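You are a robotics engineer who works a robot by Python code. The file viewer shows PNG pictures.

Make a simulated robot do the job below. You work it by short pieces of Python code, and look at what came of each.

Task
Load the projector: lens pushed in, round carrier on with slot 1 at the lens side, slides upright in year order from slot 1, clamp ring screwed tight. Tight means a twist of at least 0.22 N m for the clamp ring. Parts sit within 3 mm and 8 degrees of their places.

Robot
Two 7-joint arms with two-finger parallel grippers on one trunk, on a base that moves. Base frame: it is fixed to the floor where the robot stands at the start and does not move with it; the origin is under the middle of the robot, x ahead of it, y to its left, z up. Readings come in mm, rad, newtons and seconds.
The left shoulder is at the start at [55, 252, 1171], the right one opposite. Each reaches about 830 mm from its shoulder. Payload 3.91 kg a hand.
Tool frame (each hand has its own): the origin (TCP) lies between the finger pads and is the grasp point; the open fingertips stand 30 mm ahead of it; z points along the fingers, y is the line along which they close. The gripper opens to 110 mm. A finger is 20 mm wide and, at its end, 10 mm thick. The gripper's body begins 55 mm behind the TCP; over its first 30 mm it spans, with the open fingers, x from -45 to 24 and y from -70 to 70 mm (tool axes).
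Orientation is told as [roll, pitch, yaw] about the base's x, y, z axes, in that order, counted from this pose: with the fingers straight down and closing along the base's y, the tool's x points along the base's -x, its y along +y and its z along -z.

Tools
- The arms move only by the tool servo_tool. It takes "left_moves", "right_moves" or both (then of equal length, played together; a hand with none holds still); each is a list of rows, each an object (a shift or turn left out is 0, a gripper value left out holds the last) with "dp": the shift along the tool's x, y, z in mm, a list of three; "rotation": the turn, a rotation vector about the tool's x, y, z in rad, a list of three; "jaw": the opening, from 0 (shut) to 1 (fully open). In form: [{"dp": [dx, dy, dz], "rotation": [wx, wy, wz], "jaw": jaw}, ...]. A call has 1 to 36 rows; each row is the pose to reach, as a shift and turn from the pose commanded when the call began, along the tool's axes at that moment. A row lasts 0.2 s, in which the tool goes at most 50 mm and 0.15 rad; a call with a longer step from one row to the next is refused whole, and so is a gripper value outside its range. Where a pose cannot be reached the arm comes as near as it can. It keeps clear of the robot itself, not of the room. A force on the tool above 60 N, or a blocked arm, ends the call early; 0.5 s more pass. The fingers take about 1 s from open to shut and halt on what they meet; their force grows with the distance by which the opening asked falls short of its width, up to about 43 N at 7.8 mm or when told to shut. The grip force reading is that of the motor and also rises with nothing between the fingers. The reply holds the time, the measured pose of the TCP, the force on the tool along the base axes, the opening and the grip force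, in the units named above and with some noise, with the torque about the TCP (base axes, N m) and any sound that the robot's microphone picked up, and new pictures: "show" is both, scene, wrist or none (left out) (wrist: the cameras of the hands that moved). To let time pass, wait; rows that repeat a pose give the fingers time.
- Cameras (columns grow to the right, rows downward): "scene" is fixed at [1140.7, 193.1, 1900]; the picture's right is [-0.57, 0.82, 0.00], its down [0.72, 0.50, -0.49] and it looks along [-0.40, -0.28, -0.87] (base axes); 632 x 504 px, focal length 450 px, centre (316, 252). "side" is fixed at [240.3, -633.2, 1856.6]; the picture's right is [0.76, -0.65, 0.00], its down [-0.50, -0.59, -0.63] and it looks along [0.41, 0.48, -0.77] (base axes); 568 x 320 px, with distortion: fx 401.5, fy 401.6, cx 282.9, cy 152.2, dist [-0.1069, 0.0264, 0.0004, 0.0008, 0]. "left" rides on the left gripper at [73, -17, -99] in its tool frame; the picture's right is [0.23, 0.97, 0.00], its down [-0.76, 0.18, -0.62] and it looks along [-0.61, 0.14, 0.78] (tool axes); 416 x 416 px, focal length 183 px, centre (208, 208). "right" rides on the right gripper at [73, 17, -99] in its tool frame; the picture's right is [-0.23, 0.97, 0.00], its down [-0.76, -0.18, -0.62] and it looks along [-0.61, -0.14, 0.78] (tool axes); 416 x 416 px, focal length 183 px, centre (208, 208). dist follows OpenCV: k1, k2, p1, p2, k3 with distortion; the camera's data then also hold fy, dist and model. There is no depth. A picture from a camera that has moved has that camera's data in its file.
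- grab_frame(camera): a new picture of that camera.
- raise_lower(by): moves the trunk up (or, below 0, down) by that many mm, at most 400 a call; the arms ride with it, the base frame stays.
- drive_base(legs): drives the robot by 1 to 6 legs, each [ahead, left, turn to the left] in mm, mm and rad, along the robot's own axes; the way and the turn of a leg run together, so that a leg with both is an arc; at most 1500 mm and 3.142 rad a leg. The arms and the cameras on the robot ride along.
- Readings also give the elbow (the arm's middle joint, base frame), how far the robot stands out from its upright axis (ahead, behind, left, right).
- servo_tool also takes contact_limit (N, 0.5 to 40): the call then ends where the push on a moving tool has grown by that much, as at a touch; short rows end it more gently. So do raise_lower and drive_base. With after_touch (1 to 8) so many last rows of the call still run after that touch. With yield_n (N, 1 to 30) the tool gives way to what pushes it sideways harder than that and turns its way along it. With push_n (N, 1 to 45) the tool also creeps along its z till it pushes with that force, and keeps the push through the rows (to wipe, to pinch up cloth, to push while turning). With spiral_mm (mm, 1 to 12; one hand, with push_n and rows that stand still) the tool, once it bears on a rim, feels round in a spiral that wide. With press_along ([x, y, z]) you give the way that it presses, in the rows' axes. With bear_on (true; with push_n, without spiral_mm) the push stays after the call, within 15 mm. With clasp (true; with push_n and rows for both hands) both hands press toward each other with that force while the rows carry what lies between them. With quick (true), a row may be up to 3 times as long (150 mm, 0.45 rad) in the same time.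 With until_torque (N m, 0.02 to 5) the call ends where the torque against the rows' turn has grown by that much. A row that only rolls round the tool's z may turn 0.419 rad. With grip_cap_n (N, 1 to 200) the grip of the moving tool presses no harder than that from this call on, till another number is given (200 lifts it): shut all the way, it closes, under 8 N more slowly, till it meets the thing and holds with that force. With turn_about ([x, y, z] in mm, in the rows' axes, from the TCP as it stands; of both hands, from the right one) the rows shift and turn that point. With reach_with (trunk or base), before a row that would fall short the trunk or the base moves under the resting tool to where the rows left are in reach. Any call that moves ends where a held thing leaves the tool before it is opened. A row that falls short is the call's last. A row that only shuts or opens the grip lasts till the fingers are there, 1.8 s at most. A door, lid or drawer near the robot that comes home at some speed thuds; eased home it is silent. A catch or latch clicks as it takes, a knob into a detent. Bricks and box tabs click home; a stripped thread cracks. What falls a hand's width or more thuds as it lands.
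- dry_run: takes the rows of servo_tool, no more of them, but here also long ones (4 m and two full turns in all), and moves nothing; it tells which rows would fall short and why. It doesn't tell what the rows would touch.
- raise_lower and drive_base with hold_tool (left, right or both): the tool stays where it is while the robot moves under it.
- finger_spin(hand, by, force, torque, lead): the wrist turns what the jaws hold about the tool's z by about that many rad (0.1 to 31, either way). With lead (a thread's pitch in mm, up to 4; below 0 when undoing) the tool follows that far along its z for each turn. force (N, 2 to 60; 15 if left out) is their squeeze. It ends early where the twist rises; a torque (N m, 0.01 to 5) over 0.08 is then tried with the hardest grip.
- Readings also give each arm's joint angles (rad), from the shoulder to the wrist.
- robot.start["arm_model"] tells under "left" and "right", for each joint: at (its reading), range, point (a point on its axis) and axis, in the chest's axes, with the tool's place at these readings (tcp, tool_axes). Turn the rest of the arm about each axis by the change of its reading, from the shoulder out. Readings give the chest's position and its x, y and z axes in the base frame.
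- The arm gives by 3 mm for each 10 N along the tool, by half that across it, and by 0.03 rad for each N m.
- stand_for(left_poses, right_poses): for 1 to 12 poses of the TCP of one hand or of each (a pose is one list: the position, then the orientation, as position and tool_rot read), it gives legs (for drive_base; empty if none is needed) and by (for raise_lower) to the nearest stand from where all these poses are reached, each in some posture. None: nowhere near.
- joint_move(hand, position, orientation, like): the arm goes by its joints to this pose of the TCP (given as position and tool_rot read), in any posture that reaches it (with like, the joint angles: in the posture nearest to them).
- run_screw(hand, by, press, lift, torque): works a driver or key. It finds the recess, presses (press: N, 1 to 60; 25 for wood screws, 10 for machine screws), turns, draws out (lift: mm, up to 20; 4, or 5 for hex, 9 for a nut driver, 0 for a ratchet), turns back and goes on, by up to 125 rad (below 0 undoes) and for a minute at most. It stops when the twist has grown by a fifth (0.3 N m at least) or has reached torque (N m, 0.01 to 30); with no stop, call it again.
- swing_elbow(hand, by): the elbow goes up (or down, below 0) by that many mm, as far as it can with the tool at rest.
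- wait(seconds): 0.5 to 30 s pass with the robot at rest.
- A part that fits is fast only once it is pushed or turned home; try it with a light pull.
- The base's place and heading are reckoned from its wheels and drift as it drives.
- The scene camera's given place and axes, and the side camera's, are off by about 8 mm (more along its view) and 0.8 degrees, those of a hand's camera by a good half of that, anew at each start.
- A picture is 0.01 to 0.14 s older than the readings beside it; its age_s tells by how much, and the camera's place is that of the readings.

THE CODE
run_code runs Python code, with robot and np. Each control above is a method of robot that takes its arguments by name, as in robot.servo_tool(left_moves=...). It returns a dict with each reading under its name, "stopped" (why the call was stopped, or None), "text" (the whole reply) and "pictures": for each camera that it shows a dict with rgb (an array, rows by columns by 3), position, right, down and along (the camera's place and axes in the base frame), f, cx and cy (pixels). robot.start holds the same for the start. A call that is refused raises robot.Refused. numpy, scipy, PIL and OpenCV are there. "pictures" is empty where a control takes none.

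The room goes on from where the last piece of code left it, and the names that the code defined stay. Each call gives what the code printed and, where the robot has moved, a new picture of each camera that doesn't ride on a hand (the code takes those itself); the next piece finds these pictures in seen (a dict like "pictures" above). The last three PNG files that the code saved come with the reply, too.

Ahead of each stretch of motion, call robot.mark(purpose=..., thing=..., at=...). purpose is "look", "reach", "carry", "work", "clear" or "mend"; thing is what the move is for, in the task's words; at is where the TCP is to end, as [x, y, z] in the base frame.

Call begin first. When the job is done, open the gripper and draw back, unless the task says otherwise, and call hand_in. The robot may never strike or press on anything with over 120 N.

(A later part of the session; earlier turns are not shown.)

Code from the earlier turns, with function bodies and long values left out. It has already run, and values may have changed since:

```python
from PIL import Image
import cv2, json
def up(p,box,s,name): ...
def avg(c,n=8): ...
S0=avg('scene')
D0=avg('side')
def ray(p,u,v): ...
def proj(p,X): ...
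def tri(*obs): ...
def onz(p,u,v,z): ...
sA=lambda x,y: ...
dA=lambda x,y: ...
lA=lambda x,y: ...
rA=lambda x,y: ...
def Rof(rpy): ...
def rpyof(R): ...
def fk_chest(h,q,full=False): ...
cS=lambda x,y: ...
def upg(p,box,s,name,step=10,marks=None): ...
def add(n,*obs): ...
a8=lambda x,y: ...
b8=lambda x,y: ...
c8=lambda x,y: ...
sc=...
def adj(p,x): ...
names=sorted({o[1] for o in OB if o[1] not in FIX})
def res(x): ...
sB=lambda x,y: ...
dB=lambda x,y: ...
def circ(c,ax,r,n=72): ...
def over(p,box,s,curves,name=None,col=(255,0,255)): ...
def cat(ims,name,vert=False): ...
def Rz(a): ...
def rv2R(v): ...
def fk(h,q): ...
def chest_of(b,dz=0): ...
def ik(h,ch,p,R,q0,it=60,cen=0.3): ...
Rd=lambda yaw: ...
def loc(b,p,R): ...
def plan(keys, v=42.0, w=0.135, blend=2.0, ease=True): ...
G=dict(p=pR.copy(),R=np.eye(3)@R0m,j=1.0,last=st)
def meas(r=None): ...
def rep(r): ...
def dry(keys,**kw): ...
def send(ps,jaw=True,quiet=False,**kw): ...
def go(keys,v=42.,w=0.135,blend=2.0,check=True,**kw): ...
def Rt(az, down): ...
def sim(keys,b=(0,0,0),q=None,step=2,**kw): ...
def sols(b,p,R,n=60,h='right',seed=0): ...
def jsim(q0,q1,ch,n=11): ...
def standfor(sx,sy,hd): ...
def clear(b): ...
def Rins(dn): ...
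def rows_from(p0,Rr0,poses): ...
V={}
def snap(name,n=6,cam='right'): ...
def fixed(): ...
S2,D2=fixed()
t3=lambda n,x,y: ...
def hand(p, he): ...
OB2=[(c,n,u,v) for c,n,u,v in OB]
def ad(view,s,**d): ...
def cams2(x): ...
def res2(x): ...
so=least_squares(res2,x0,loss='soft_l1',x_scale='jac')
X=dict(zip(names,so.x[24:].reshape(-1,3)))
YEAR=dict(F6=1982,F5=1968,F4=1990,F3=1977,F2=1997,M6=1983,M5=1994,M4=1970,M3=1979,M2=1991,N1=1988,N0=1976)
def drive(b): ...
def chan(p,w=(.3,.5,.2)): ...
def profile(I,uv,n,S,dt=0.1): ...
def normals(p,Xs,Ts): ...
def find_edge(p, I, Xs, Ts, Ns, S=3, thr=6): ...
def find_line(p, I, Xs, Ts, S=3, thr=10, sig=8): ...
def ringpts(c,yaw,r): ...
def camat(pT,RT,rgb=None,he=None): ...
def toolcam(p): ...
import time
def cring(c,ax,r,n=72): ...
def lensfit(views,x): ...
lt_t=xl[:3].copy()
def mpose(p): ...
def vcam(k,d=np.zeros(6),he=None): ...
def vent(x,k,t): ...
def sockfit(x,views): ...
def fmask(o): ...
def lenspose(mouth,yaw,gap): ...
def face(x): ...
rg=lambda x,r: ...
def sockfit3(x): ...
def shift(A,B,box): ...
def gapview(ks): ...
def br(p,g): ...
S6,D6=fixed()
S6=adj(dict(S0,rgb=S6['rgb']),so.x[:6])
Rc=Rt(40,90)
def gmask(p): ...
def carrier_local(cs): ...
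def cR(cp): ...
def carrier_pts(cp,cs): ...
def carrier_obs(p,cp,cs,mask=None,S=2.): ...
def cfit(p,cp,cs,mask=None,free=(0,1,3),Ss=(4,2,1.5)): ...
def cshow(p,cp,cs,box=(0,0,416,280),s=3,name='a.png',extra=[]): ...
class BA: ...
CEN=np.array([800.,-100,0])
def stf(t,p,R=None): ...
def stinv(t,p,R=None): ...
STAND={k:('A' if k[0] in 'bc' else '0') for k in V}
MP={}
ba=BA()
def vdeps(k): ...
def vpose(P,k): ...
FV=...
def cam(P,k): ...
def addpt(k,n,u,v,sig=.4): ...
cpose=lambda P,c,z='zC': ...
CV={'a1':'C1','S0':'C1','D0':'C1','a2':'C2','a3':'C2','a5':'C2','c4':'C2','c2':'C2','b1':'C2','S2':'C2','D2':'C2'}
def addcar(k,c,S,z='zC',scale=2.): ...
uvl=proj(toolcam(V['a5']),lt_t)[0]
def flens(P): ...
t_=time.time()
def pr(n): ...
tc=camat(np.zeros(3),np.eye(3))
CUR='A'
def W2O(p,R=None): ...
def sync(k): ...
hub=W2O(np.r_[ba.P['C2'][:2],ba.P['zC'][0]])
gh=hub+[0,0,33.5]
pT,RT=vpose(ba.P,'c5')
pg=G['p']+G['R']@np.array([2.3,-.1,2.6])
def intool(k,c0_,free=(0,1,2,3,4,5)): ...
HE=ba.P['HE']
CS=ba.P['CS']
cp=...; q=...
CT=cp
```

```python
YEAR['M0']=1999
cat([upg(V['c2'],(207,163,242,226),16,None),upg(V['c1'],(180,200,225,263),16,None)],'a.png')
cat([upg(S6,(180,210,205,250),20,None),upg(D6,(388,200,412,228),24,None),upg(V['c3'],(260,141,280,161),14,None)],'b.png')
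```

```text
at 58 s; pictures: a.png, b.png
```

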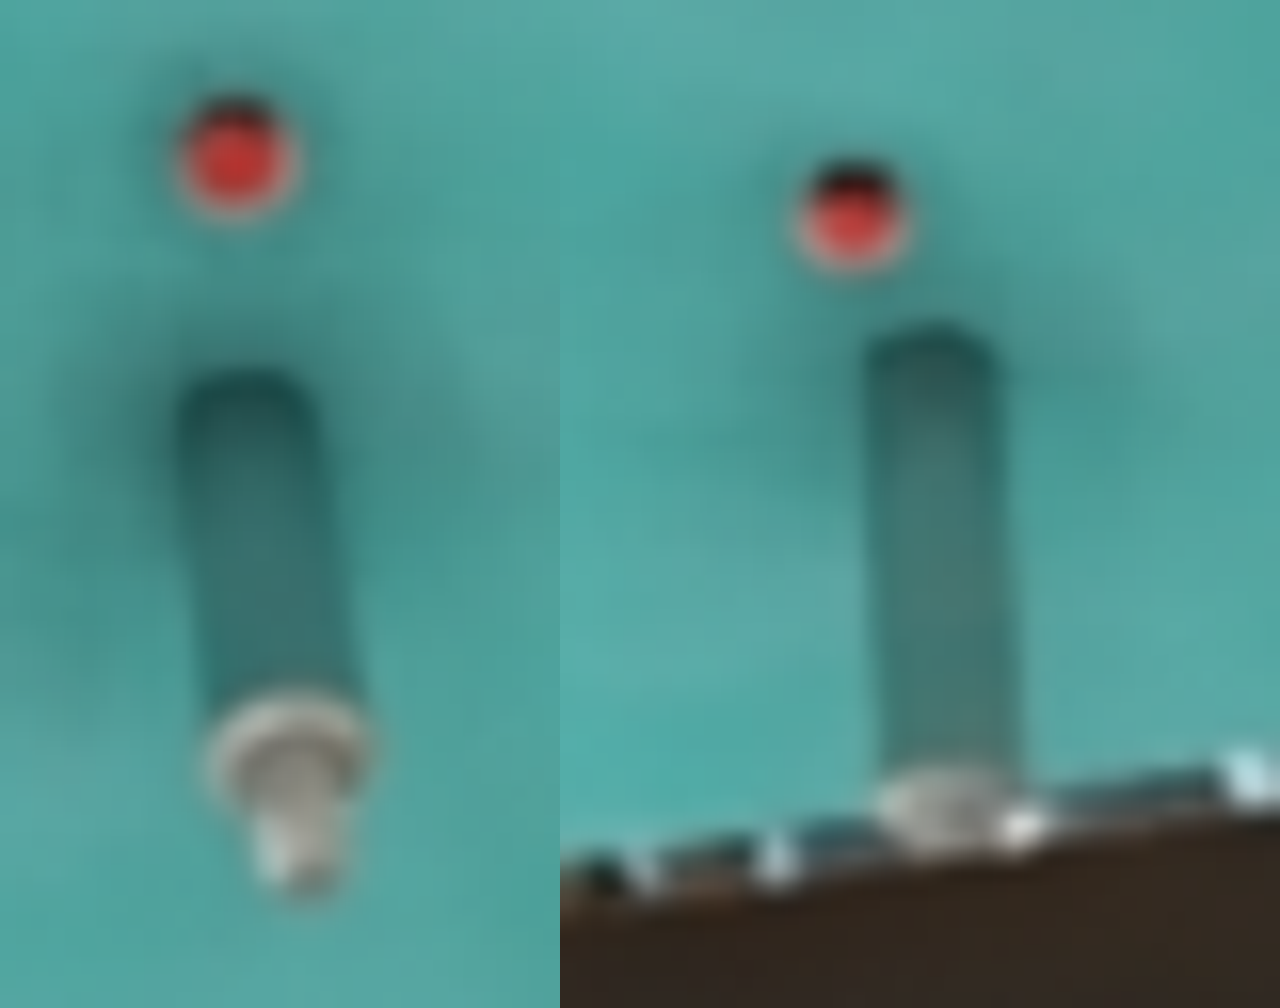

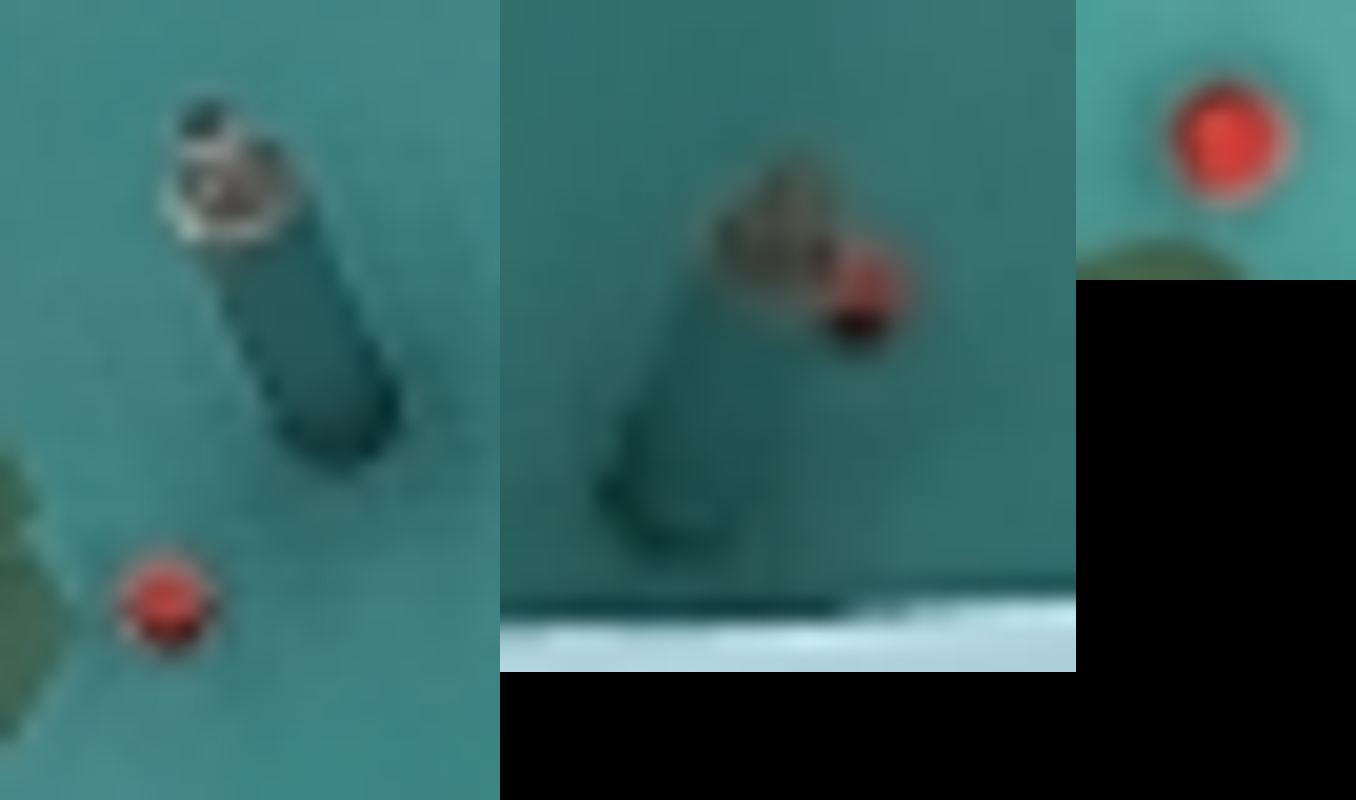

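```python
for k in('c1','c2','c3'): STAND[k]='A'
for n,v in dict(pin2=[843,-411,916],sb=[808,-414,910],ss=[808,-414,966],stp=[808,-414,977]).items(): ba.par('X'+n,v)
for n,(x,y) in dict(pin2=(237,168),sb=(248,432),ss=(290,760),stp=(305,868)).items(): addpt('c2',n,207+x/16,163+y/16,.3)
for n,(x,y) in dict(pin2=(853,230),sb=(932,372),ss=(953,806)).items(): addpt('c1',n,180+(x-560)/16,200+y/16,.35)
addpt('c3','pin2',260+(1229-1076)/14,141+143/14,.3)
for n,(x,y) in dict(pin2=(164,592),sb=(333,410),ss=(228,186),stp=(202,125)).items(): addpt('S6',n,180+x/20,210+y/20,.3)
for n,(x,y) in dict(pin2=(868,282),sb=(675,492),ss=(772,248)).items(): addpt('D6',n,388+(x-500)/24,200+y/24,.4)
ba.block('spv2',['Xsb','Xss','Xstp'],lambda P:np.r_[(P['Xsb']-P['Xss'])[:2],(P['Xsb']-P['Xstp'])[:2]]/.1,False)
ba.solve(4)
for n in ['HE','stA','Xpin2','Xsb','Xss','Xstp','nc1','nc2','nc3','zC']: pr(n)
print({k[1:]:round(v[1],2) for k,v in ba.rms.items() if k[0]=='pt' and k[2] in('pin2','sb','ss','stp')})
sb=W2O(ba.P['Xsb']);pn=W2O(ba.P['Xpin2']);print(sb,pn,np.linalg.norm((pn-sb)[:2]),np.degrees(np.arctan2(*(pn-sb)[1::-1])))
# heading of the projector from its edges in c2 and c3
def edge_dir(k,a,b,z,sgn):
    p=cam(ba.P,k);A,B=onz(p,*a,z),onz(p,*b,z);t=np.linspace(0,1,25)[:,None];Xs=A+t*(B-A);T=np.tile((B-A)/np.linalg.norm(B-A),(25,1));N=sgn*np.cross(T,[0,0,1.])
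    best=None
    for sg in(1,-1):
        o,n,ok=find_edge(p,chan(p,(1,0,-1)),Xs,T,sg*N,S=3,thr=15)
        if best is None or ok.sum()>best[1].sum(): best=(o,ok)
    o,ok=best;Q=np.array([W2O(onz(p,*q,z)) for q in o[ok]]);d=np.linalg.svd(Q-Q.mean(0))[2][0]
    return round(np.degrees(np.arctan2(d[1],d[0]))%90,2),ok.sum(),Q.mean(0).round(1)
print(edge_dir('c2',(403/3,395/3),(445/3,530/3),907,1),edge_dir('c2',(920/3,345/3),(884/3,510/3),907,1),edge_dir('c2',(530/3,709/3),(825/3,688/3),907,1),edge_dir('c3',(100+440/5,100+10/5),(100+376/5,100+500/5),907,1),edge_dir('c3',(100+410/5,100+572/5),(100+860/5,100+637/5),907,1))
```

```text
HE [ 2.68 -1.27  4.32  2.85  2.32  7.25] +- [0.24 0.47 0.95 0.89 0.77 1.12]
stA [ 6.76 -3.31  0.  ] +- [0.91 0.69 0.  ]
Xpin2 [ 844.15 -413.46  916.98] +- [1.06 0.83 1.1 ]
Xsb [ 809.54 -416.09  912.79] +- [1.06 0.79 1.12]
Xss [ 809.54 -416.08  965.12] +- [1.06 0.79 1.03]
Xstp [ 809.54 -416.08  979.29] +- [1.06 0.79 1.13]
nc1 [-0.14 -0.07  0.19  0.03  0.38  0.08] +- [0.56 0.47 0.51 1.67 1.6  1.61]
nc2 [ 0.22  0.46 -0.7  -0.08 -0.74  0.77] +- [0.45 0.43 0.48 1.24 1.47 1.15]
nc3 [-0.49 -0.27  0.29 -0.54  0.59 -0.38] +- [0.49 0.51 0.57 1.62 1.65 1.68]
zC [879.38] +- [0.86]
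{('c2', 'pin2'): 1.23, ('c2', 'sb'): 1.04, ('c2', 'ss'): 0.2, ('c2', 'stp'): 0.4, ('c1', 'pin2'): 0.3, ('c1', 'sb'): 0.54, ('c1', 'ss'): 0.2, ('c3', 'pin2'): 0.86, ('S6', 'pin2'): 0.89, ('S6', 'sb'): 0.2, ('S6', 'ss'): 0.55, ('S6', 'stp'): 0.57, ('D6', 'pin2'): 0.41, ('D6', 'sb'): 0.46, ('D6', 'ss'): 0.92}
[ 802.53 -412.78  912.79] [ 837.14 -410.18  916.98] 34.705238081777146 4.295607667228967
(np.float64(3.82), np.int64(25), array([ 864.3, -290.3,  907. ])) (np.float64(3.88), np.int64(25), array([ 874.3, -526.1,  907. ])) (np.float64(3.91), np.int64(25), array([ 685., -424.,  907.])) (np.float64(4.05), np.int64(25), array([ 784.3, -293.6,  907. ])) (np.float64(3.96), np.int64(25), array([ 684.1, -408.9,  907. ]))
at 58 s; pictures: none, as the robot has not moved
```

```python
HE=ba.P['HE'];CS=ba.P['CS'];F=np.diag([1.,-1,-1])
CT,s,q=intool('c7',CT);print(CT[:3],np.degrees(CT[3:]))
ct_p=F@CT[:3];ct_R=F@cR(CT)   # carrier in the tool frame
Rk=Rz(np.radians(3.95))@ct_R.T
def carpose(zt): return np.r_[sb[:2],zt]-Rk@ct_p
G['p'],G['R']=mpose(V['c7'])
hv=carpose(979.3+30+8);print(hv,rpyof(Rk))
robot.mark(purpose='carry',thing='carrier',at=[float(v) for v in carpose(942)])
go([([765,-110,1055],Rt(85,90)),([795,-300,1066],Rt(160,90)),(hv+[0,0,14],Rk),(hv,Rk)],w=.13);p=snap('c8')
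print('cmd',hv,'pose',mpose(p)[0],rpyof(mpose(p)[1]))
cp,s,q=intool('c8',CT);print(cp[:3],np.degrees(cp[3:]))
up(p,(0,0,416,280),3,'a.png')
S7,D7=fixed();up(S7,(100,150,290,310),6,'b.png')
```

```text
[  0.82   1.   -34.65] [156.81   0.35   0.14]
[ 802.97 -411.66 1051.95] [0.01 0.   0.47]
t 63.7 stop None p [807.3, -409.6, 1051.6] rot [0.009, 0.006, 0.475] F [-0.8, 0.4, -4.0] M [-0.01, 0.02, -0.01] w 47.1 g 42.5
   q [1.977, 1.89, -1.346, 2.274, -1.408, 1.749, -2.351] elb [688.9, -687.2, 1181.7] chest [287.9, -269.6, 1184.1]
    {"right joints allow a turn about the tool's z of": [5.411, -0.524]}
cmd [ 802.97 -411.66 1051.95] pose [ 807.36 -409.09 1051.37] [0.01 0.01 0.47]
[  0.75   0.95 -34.6 ] [156.83   0.33   0.11]
at 64 s; pictures: scene, side, a.png, b.png
```

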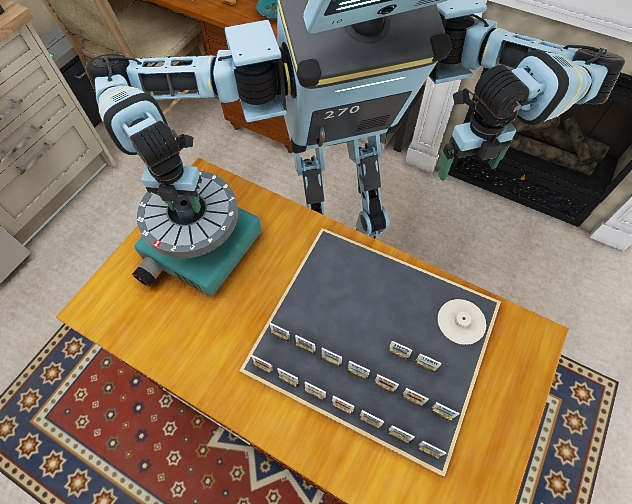

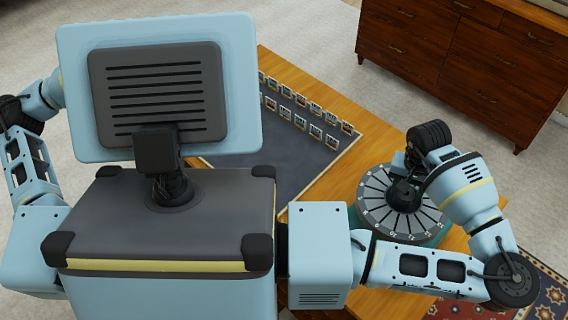

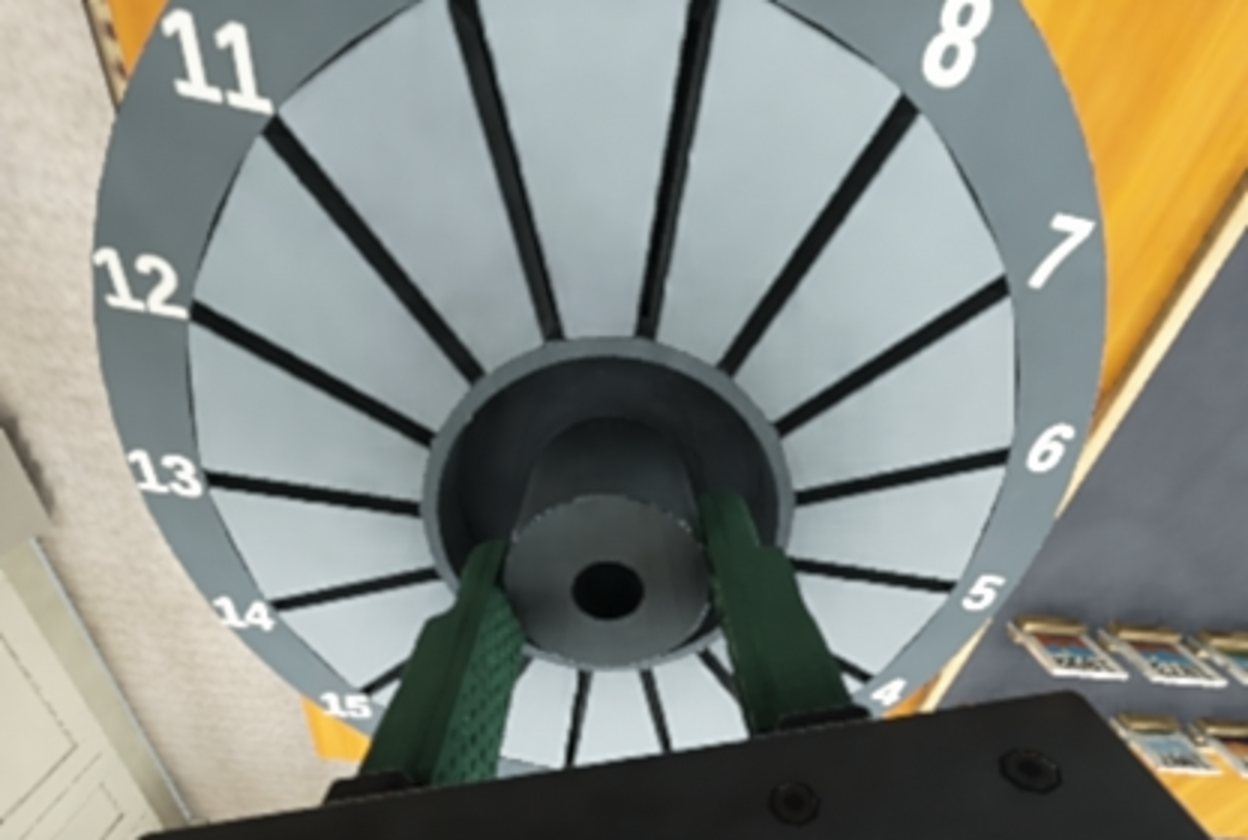

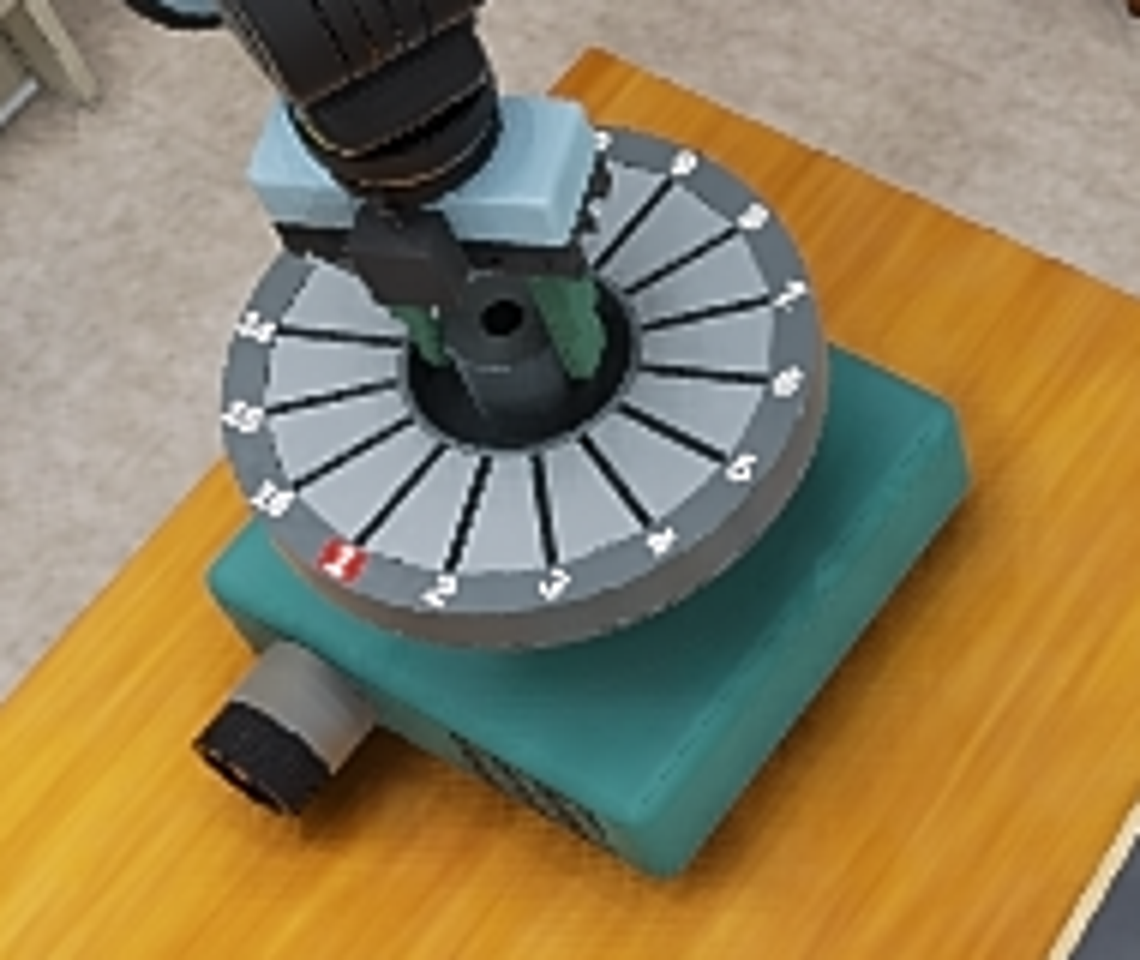

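```python
STAND['c8']='A';vdeps('c8');pT,RT=vpose(ba.P,'c8');cw=pT+RT@ct_p;Rw=RT@ct_R
print('by hand',cw,np.degrees(np.arctan2(Rw[1,0],Rw[0,0])),Rw[:,2],'spindle',ba.P['Xsb'])
FV['S7']=dict(S0,rgb=S7['rgb']);FV['D7']=dict(D0,rgb=D7['rgb'])
for k in('S7','D7'):
    cp,s=cfit(cam(ba.P,k),np.r_[cw,np.arctan2(Rw[1,0],Rw[0,0])],CS,None,(0,1,3),(2,1.5,1.2));print(k,cp[:3],np.degrees(cp[3]),len(s.fun))
```

```text
by hand [ 813.78 -413.47 1016.72] 4.055661487249724 [ 0. -0.  1.] spindle [ 809.54 -416.09  912.79]
S7 [ 813.78 -413.47 1016.72] 4.1362297435851705 132
D7 [ 811.66 -412.31 1016.72] -402120.6974969553 107
at 64 s; pictures: none, as the robot has not moved
```

```python
for k in('S7','D7'):
    cp,s=cfit(cam(ba.P,k),np.r_[cw+[.5,.5,0],np.radians(4)],CS,None,(0,1),(2,1.5,1.2));print(k,cp[:3],len(s.fun))
dl=np.r_[(ba.P['Xsb']-cw)[:2],0];p0=G['p']+dl;Rh=G['R'].copy()
r=send([(p0+[0,0,-2],Rh),(p0+[0,0,-5],Rh),(p0+[0,0,-9],Rh),(p0+[0,0,-14],Rh),(p0+[0,0,-18],Rh)],contact_limit=4)
p=snap('c9');STAND['c9']='A';vdeps('c9');pT,RT=vpose(ba.P,'c9');cw=pT+RT@ct_p;print('off',cw-ba.P['Xsb'])
S7,D7=fixed();FV['S7']=dict(S0,rgb=S7['rgb'])
cp,s=cfit(cam(ba.P,'S7'),np.r_[cw+[.5,.5,0],np.radians(4)],CS,None,(0,1),(2,1.5,1.2));print('scene off',cp[:3]-ba.P['Xsb'])
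```

```text
S7 [ 813.11 -410.94 1016.72] 121
D7 [ 811.48 -412.24 1016.72] 99
t 65.1 stop None p [801.9, -412.3, 1032.5] rot [0.008, 0.008, 0.482] F [-0.7, -1.0, -3.9] M [0.01, 0.02, 0.01] w 47.1 g 43.3
   q [1.95, 1.92, -1.389, 2.306, -1.443, 1.688, -2.367] elb [681.6, -695.5, 1185.4] chest [287.8, -269.8, 1184.1]
    {"right joints allow a turn about the tool's z of": [5.411, -0.524]}
off [-1.32 -0.35 85.  ]
scene off [-1.94  1.74 85.  ]
at 65 s; pictures: scene, side
```

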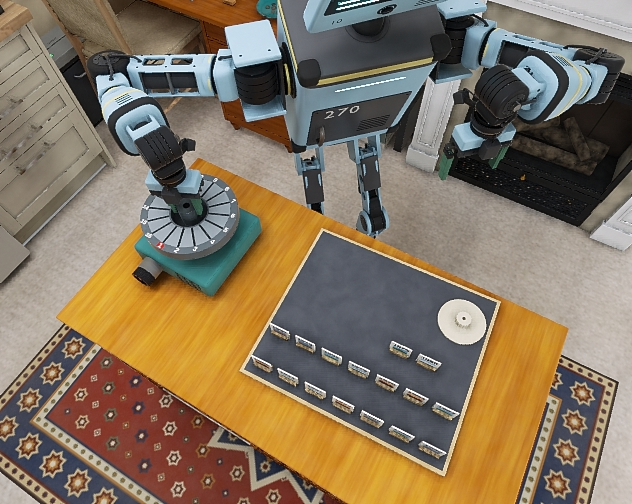

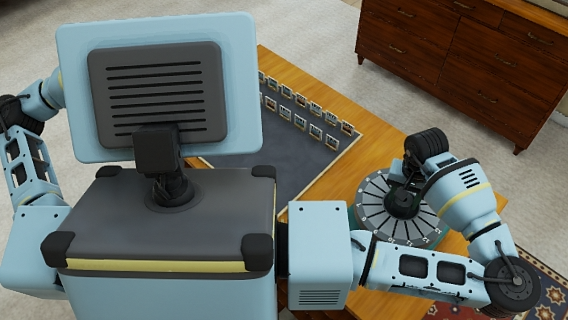

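```python
p0=G['p']+[1.3,-.2,0];Rh=Rz(-.004)@G['R']
r=send([(p0+[0,0,-d],Rh) for d in (1,3,5,8,12,17,22,27,32,37,42,46,49,52,55,57,59)],contact_limit=5)
p=snap('c10');STAND['c10']='A';vdeps('c10');pT,RT=vpose(ba.P,'c10');cw=pT+RT@ct_p;print('off',cw-ba.P['Xsb'])
cp,s,q=intool('c10',CT);print(cp[:3],np.degrees(cp[3:]));up(p,(0,0,416,280),3,'a.png')
```

```text
t 69.2 stop stopped in row 17 (right hand): the force on the tool changed by as much as was asked; the commanded pose now lies on the row's line, as far along as the tool got p [802.8, -412.8, 976.7] rot [0.007, 0.003, 0.473] F [-0.2, -0.5, -2.0] M [-0.04, -0.17, -0.01] w 47.1 g 42.9
   q [1.88, 1.93, -1.527, 2.314, -1.569, 1.515, -2.367] elb [680.3, -695.1, 1182.5] chest [287.5, -269.0, 1181.7]
    {"right joints allow a turn about the tool's z of": [5.236, -0.524], 'stopped in row 17 (right hand)': "the force on the tool changed by as much as was asked; the commanded pose now lies on the row's line, as far along as the tool got"}
off [-0.24 -0.72 29.26]
[  0.73   0.94 -34.61] [156.85   0.32   0.14]
at 69 s; pictures: scene, side, a.png
```

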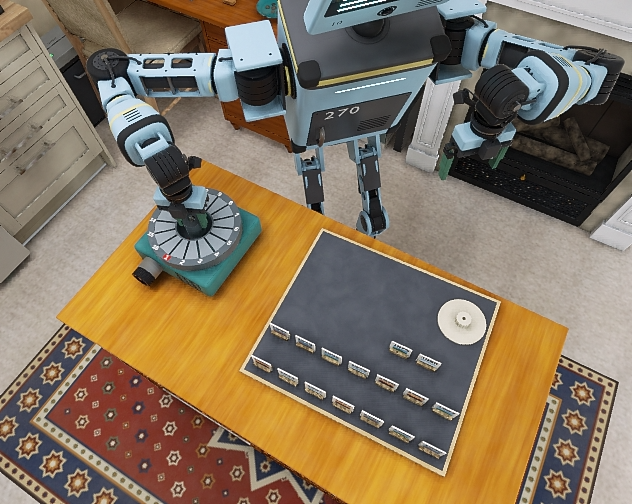

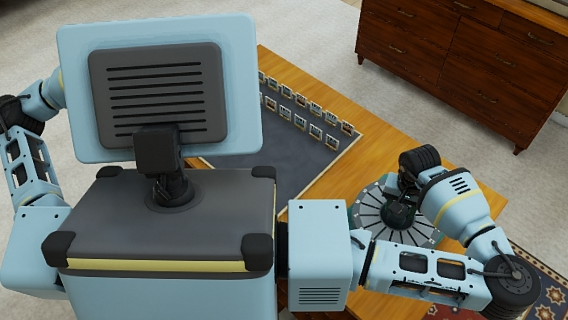

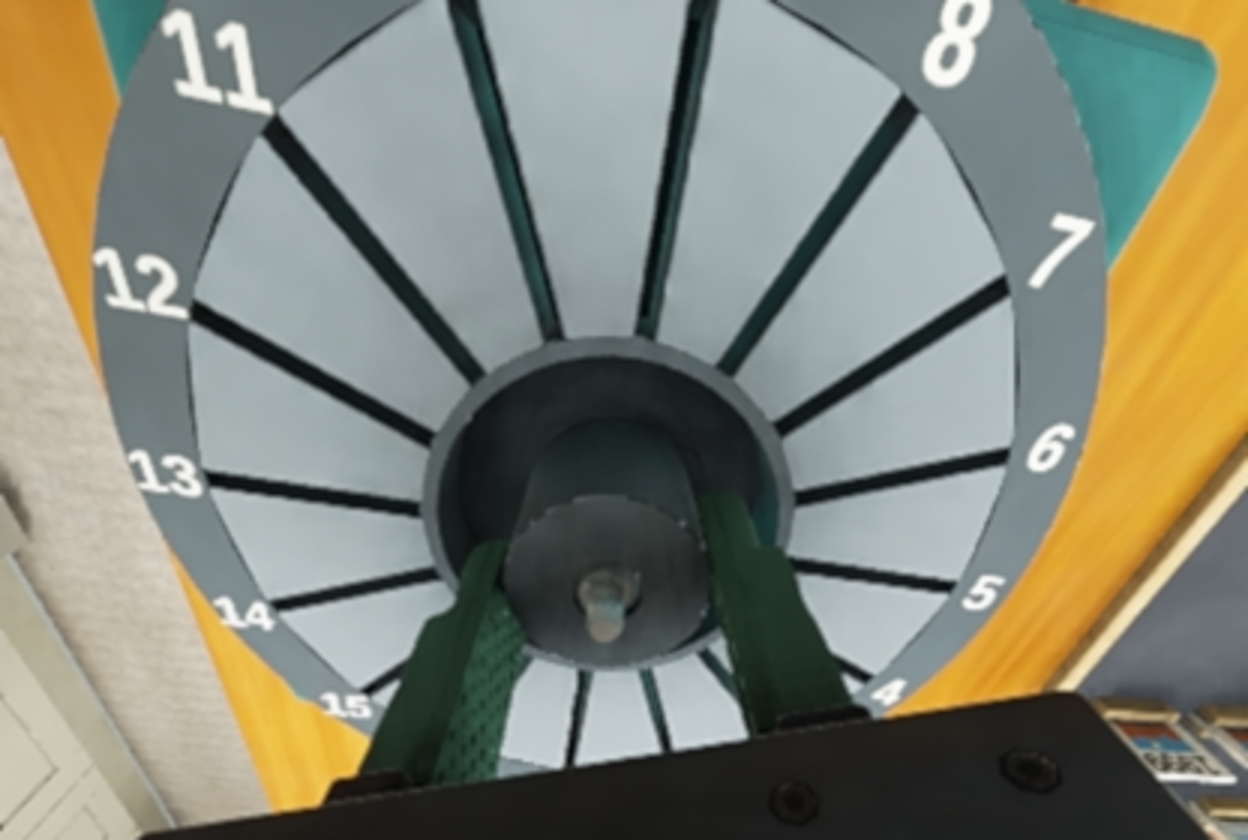

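```python
robot.mark(purpose='clear',thing='carrier',at=[803,-413,1030])
p0=G['p'].copy();Rh=G['R'].copy()
send([(p0+[0,0,-.8],Rh,0.0),(p0+[0,0,-.8],Rh,0.58)]);snap('c11')
look=(np.array([835,-165,985.]),Rt(228,118))
print(dry([(p0+[0,0,60],Rh),([825,-270,1030],Rt(220,105)),look]))
go([(p0+[0,0,62],Rh,.58)],v=30);snap('c12')
robot.mark(purpose='look',thing='slides',at=[835,-165,985])
go([([825,-280,1035],Rt(220,105),.4),look+(.2,)]);p=snap('c13')
up(V['c12'],(0,0,416,280),3,'a.png');up(p,(0,0,416,280),3,'b.png')
```

```text
t 69.9 stop None p [803.8, -411.9, 977.2] rot [0.005, 0.004, 0.474] F [1.3, 1.0, 1.2] M [0.0, -0.01, -0.02] w 64.4 g 0.1
   q [1.878, 1.927, -1.527, 2.316, -1.571, 1.515, -2.361] elb [679.8, -693.9, 1182.7] chest [287.3, -268.8, 1181.7]
    {"right joints allow a turn about the tool's z of": [5.236, -0.524]}
(10, 'every row is in reach')
t 71.3 stop None p [803.4, -410.7, 1040.0] rot [0.009, 0.004, 0.473] F [-0.2, 0.1, -0.3] M [0.01, 0.0, 0.0] w 64.4 g 0.1
   q [1.922, 1.916, -1.33, 2.299, -1.421, 1.702, -2.356] elb [682.0, -690.2, 1182.9] chest [287.4, -268.8, 1181.7]
    {"right joints allow a turn about the tool's z of": [5.411, -0.524]}
t 74.0 stop None p [832.2, -165.1, 988.0] rot [-0.001, -0.49, 0.841] F [0.1, -0.6, 0.5] M [0.0, 0.0, 0.02] w 22.0 g 0.1
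   q [1.775, 1.318, -1.429, 2.22, -2.037, 1.279, -2.157] elb [803.5, -536.8, 1159.7] chest [287.7, -269.7, 1183.6]
    {"right joints allow a turn about the tool's z of": [5.236, -0.873]}
at 74 s; pictures: scene, side, a.png, b.png
```

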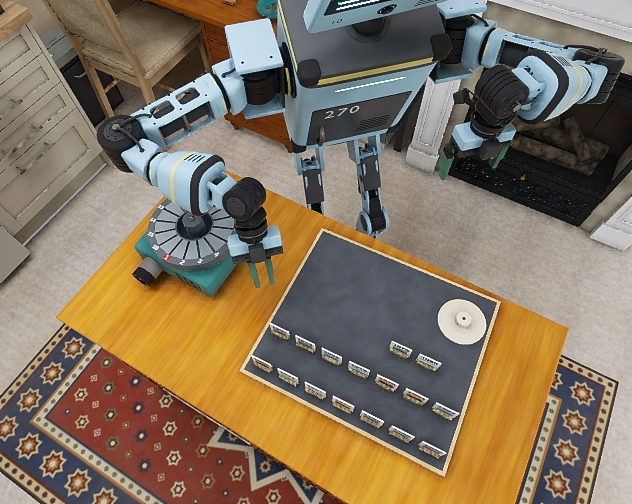

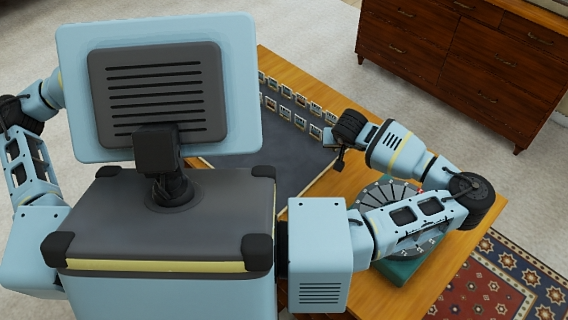

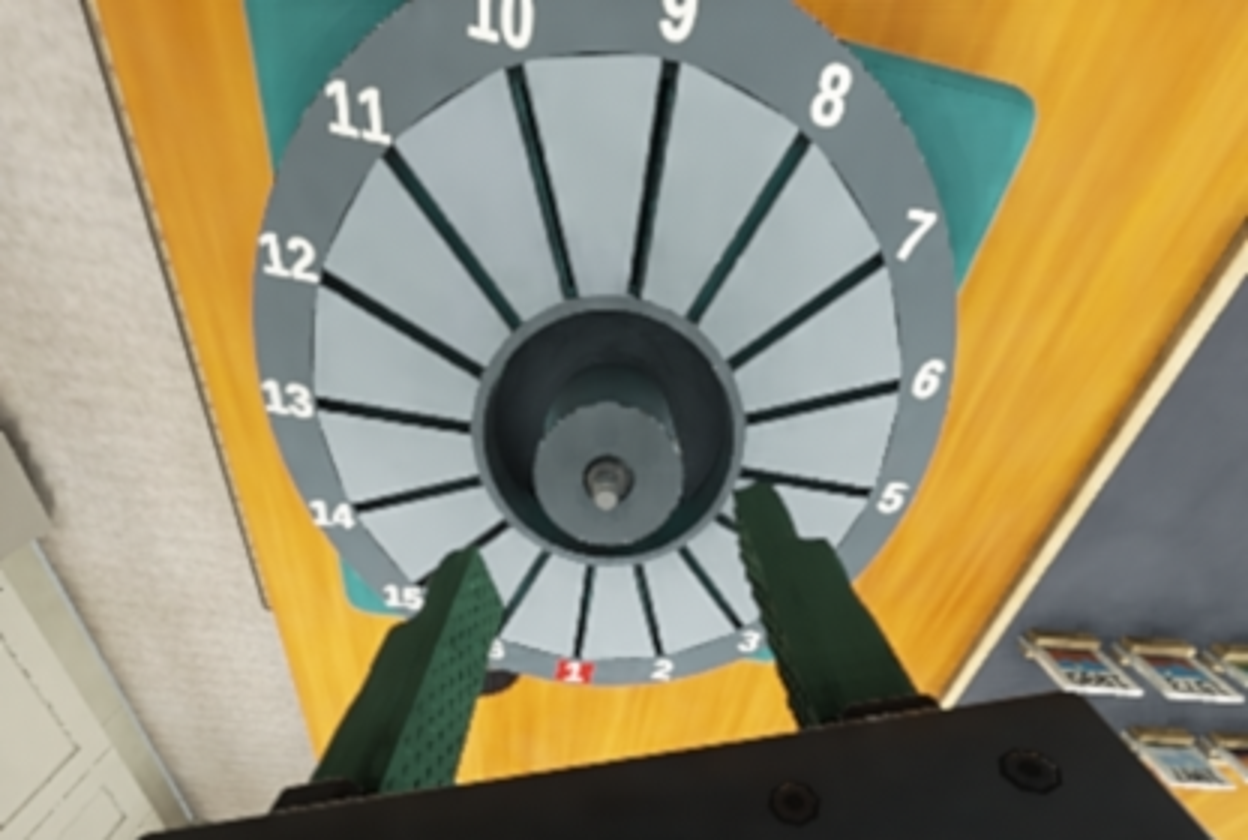

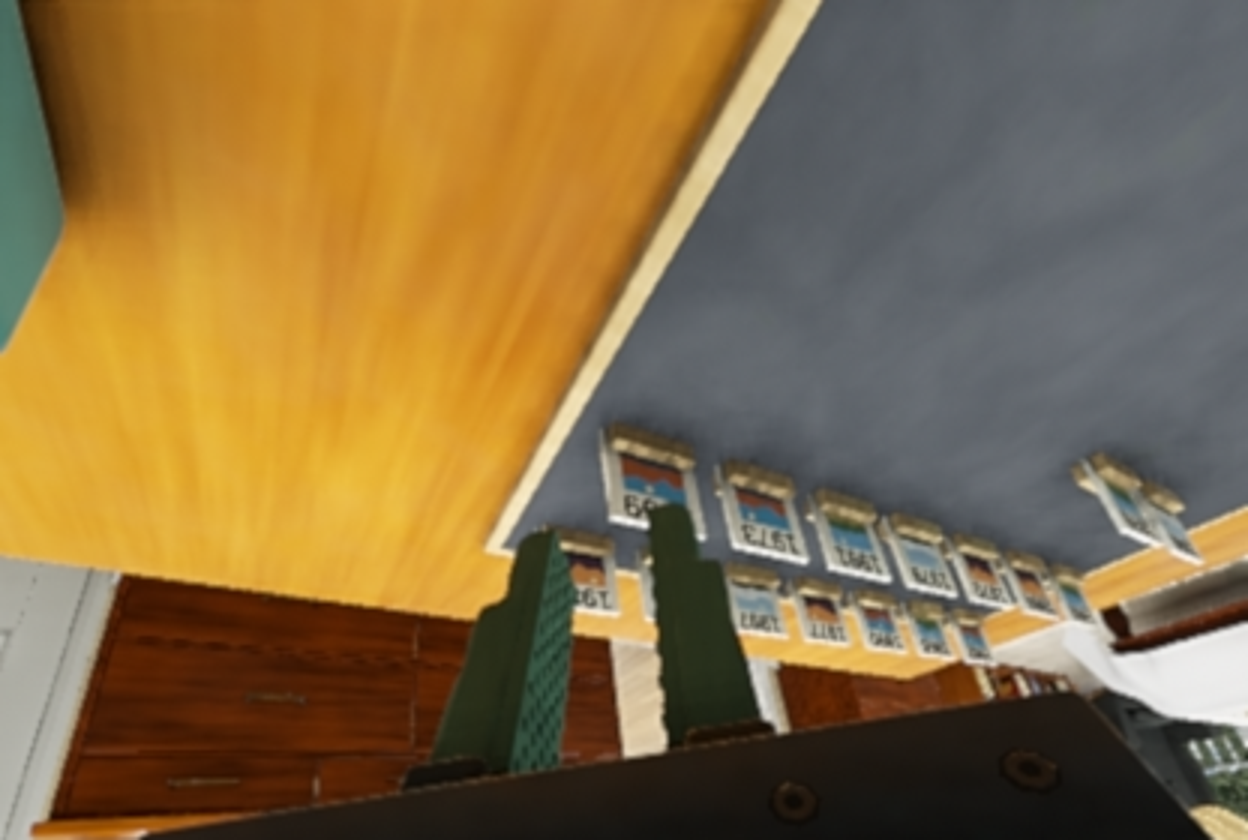

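```python
YEAR['M1']=1973
send([(G['p'],G['R'],0.55)]);p=snap('c14',12)
im=upg(p,(165,135,345,230),7,None).rotate(180);im.save('a.png')
def rect(p,n,flip=False,s=5):
    a,b=ba.P['X'+n+'L'],ba.P['X'+n+'R']
    if flip: a,b=b,a
    u=(b-a)/np.linalg.norm(b-a);c=(a+b)/2
    xx,yy=np.meshgrid(np.arange(-30,30,1/s),np.arange(-5,42,1/s));Xs=c+xx.ravel()[:,None]*u-yy.ravel()[:,None]*np.array([0,0,1.])
    uv=proj(p,Xs).reshape(*xx.shape,2).astype(np.float32)-.5
    return Image.fromarray(cv2.remap(p['rgb'],uv[...,0],uv[...,1],cv2.INTER_CUBIC))
for k in('c11','c12','c13','c14'): STAND[k]='A';vdeps(k)
cat([rect(cam(ba.P,'c14'),n) for n in('F0','F1','M0','M1')],'b.png')
```

```text
t 74.8 stop None p [832.1, -164.8, 987.8] rot [-0.001, -0.49, 0.841] F [0.5, 0.2, 0.7] M [0.01, -0.04, 0.0] w 60.3 g 0.1
   q [1.775, 1.316, -1.429, 2.22, -2.037, 1.279, -2.157] elb [803.5, -536.8, 1159.7] chest [287.7, -269.6, 1183.6]
    {'left_mean force': [-0.24, -0.2, -0.03], 'right_mean force': [-0.1, 0.15, -0.38], "right joints allow a turn about the tool's z of": [5.236, -0.873]}
at 75 s; pictures: scene, side, a.png, b.png
```

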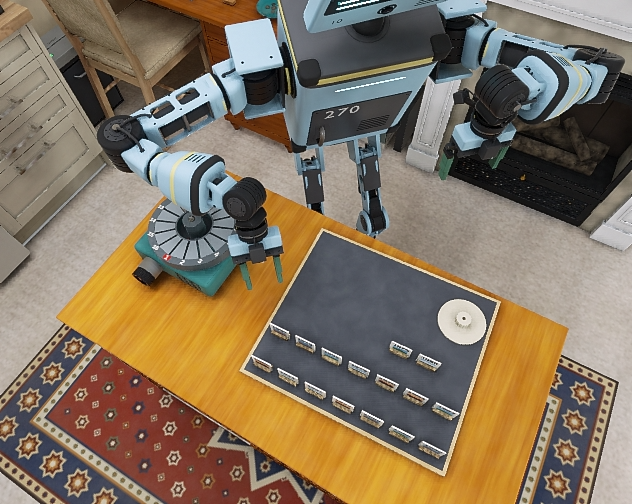

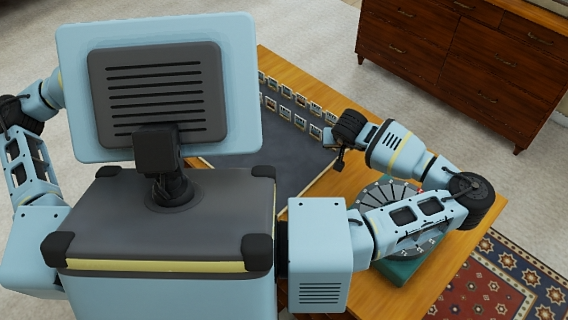

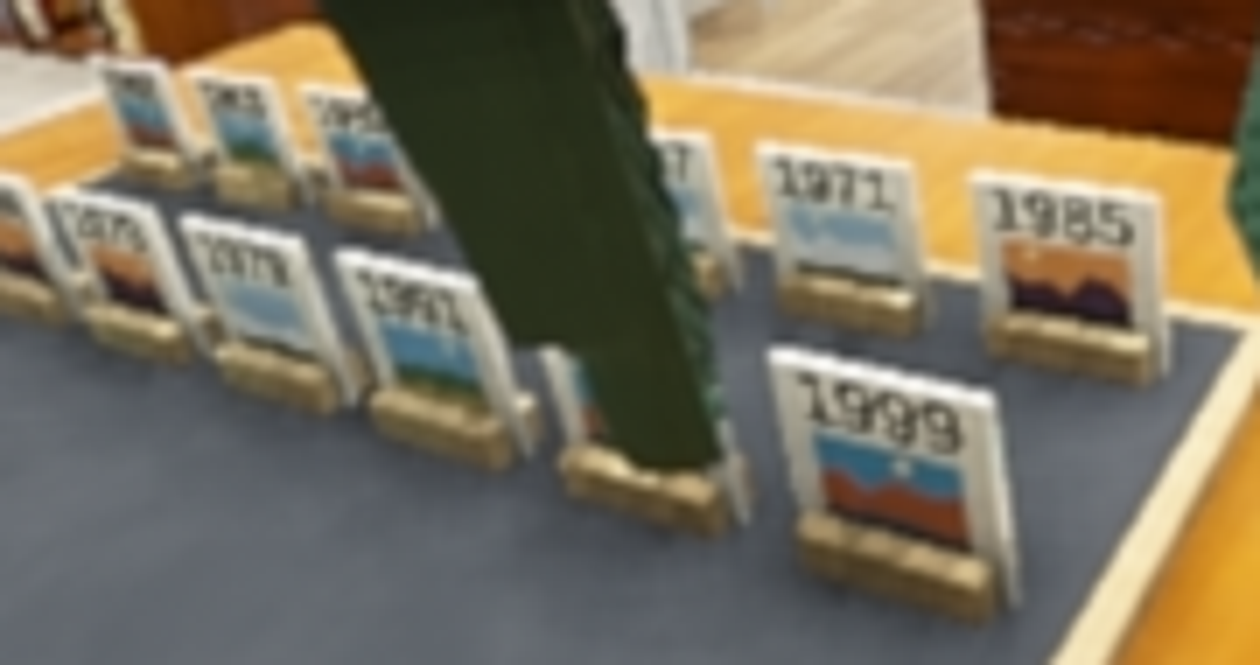

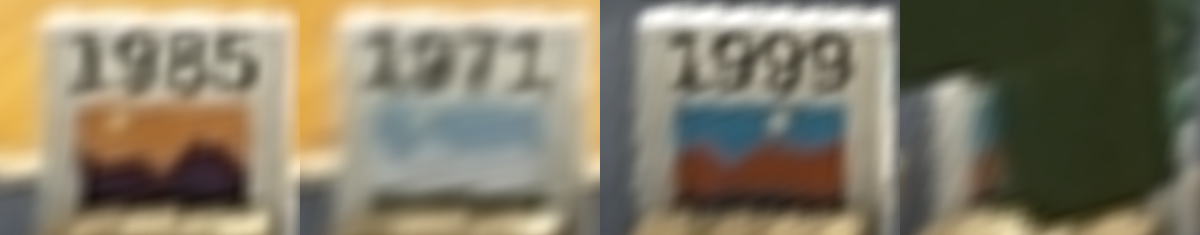

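```python
YEAR.update(F0=1985,F1=1971)
ORDER=sorted(YEAR,key=YEAR.get);print([(n,YEAR[n]) for n in ORDER])
best=dict(F0='c14',F1='c14',M0='c14',M1='c13',F2='a2',M2='a2',F3='a2')
o=Image.new('RGB',(1200,4*235))
for i,n in enumerate(ORDER): o.paste(rect(cam(ba.P,best.get(n,'a3')),n),((i%4)*300,(i//4)*235))
o.save('a.png')
cat([rect(cam(ba.P,'b1'),'M0',True),rect(cam(ba.P,'S6'),'N1',True),rect(cam(ba.P,'S6'),'N0',True)],'b.png')
SLW={n:(ba.P['X'+n+'L']+ba.P['X'+n+'R'])/2 for n in sc}
spw=ba.P['Xsb'][:2];ph0=np.radians(3.95)+ba.P['stA'][2]
bnow=G['last']['robot x, y, heading']
def viaB(b,p,R):  # a pose at stand b, as the same arm pose at the present stand
    q,Rq=loc(b,p,R);M=Rz(bnow[2]);return M@q+[bnow[0],bnow[1],0],M@Rq
def slotaz(k):
    f=np.degrees(ph0)+22.5*k;return min([f+180*j for j in range(-3,2)],key=lambda a:abs(a-60))
for hd,sx,sy in [(42,456,-38)]:
    b=standfor(sx,sy,hd);print(b,clear(b))
    for k,n in enumerate(ORDER):
        f=ph0+k*np.pi/8;ps=np.r_[spw+74*np.array([np.cos(f),np.sin(f)]),982];Rs=Rt(slotaz(k),90);Rp=Rt(98.7,90);pk=SLW[n]+[0,0,16]
        W=[([880,150,1000],Rt(150,90)),(pk+[0,0,60],Rp),(pk,Rp),(pk+[0,0,70],Rp),([870,-200,1040],Rt((98.7+slotaz(k))/2,90)),(ps+[0,0,70],Rs),(ps,Rs),(ps+[0,0,70],Rs),([870,-200,1040],Rp)]
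        print(k+1,n,round(slotaz(k)),robot.dry_run(right_moves=rows_from(G['p'],G['R'],[viaB(b,*w) for w in W]))['text'][:150])
```

```text
[('F5', 1968), ('M4', 1970), ('F1', 1971), ('M1', 1973), ('N0', 1976), ('F3', 1977), ('M3', 1979), ('F6', 1982), ('M6', 1983), ('F0', 1985), ('N1', 1988), ('F4', 1990), ('M2', 1991), ('M5', 1994), ('F2', 1997), ('M0', 1999)]
(np.float64(246.70103592498654), np.float64(111.70387122959193), np.float64(0.7330382858376184)) 36.09029880426368
1 F5 4 every row is in reach
2 M4 26 every row is in reach
3 F1 49 every row is in reach
4 M1 71 every row is in reach
5 N0 94 every row is in reach
6 F3 116 every row is in reach
7 M3 139 every row is in reach
8 F6 -19 every row is in reach
9 M6 4 every row is in reach
10 F0 26 every row is in reach
11 N1 49 every row is in reach
12 F4 71 every row is in reach
13 M2 94 every row is in reach
14 M5 116 every row is in reach
15 F2 139 every row is in reach
16 M0 -19 every row is in reach
at 75 s; pictures: scene, side, a.png, b.png
```

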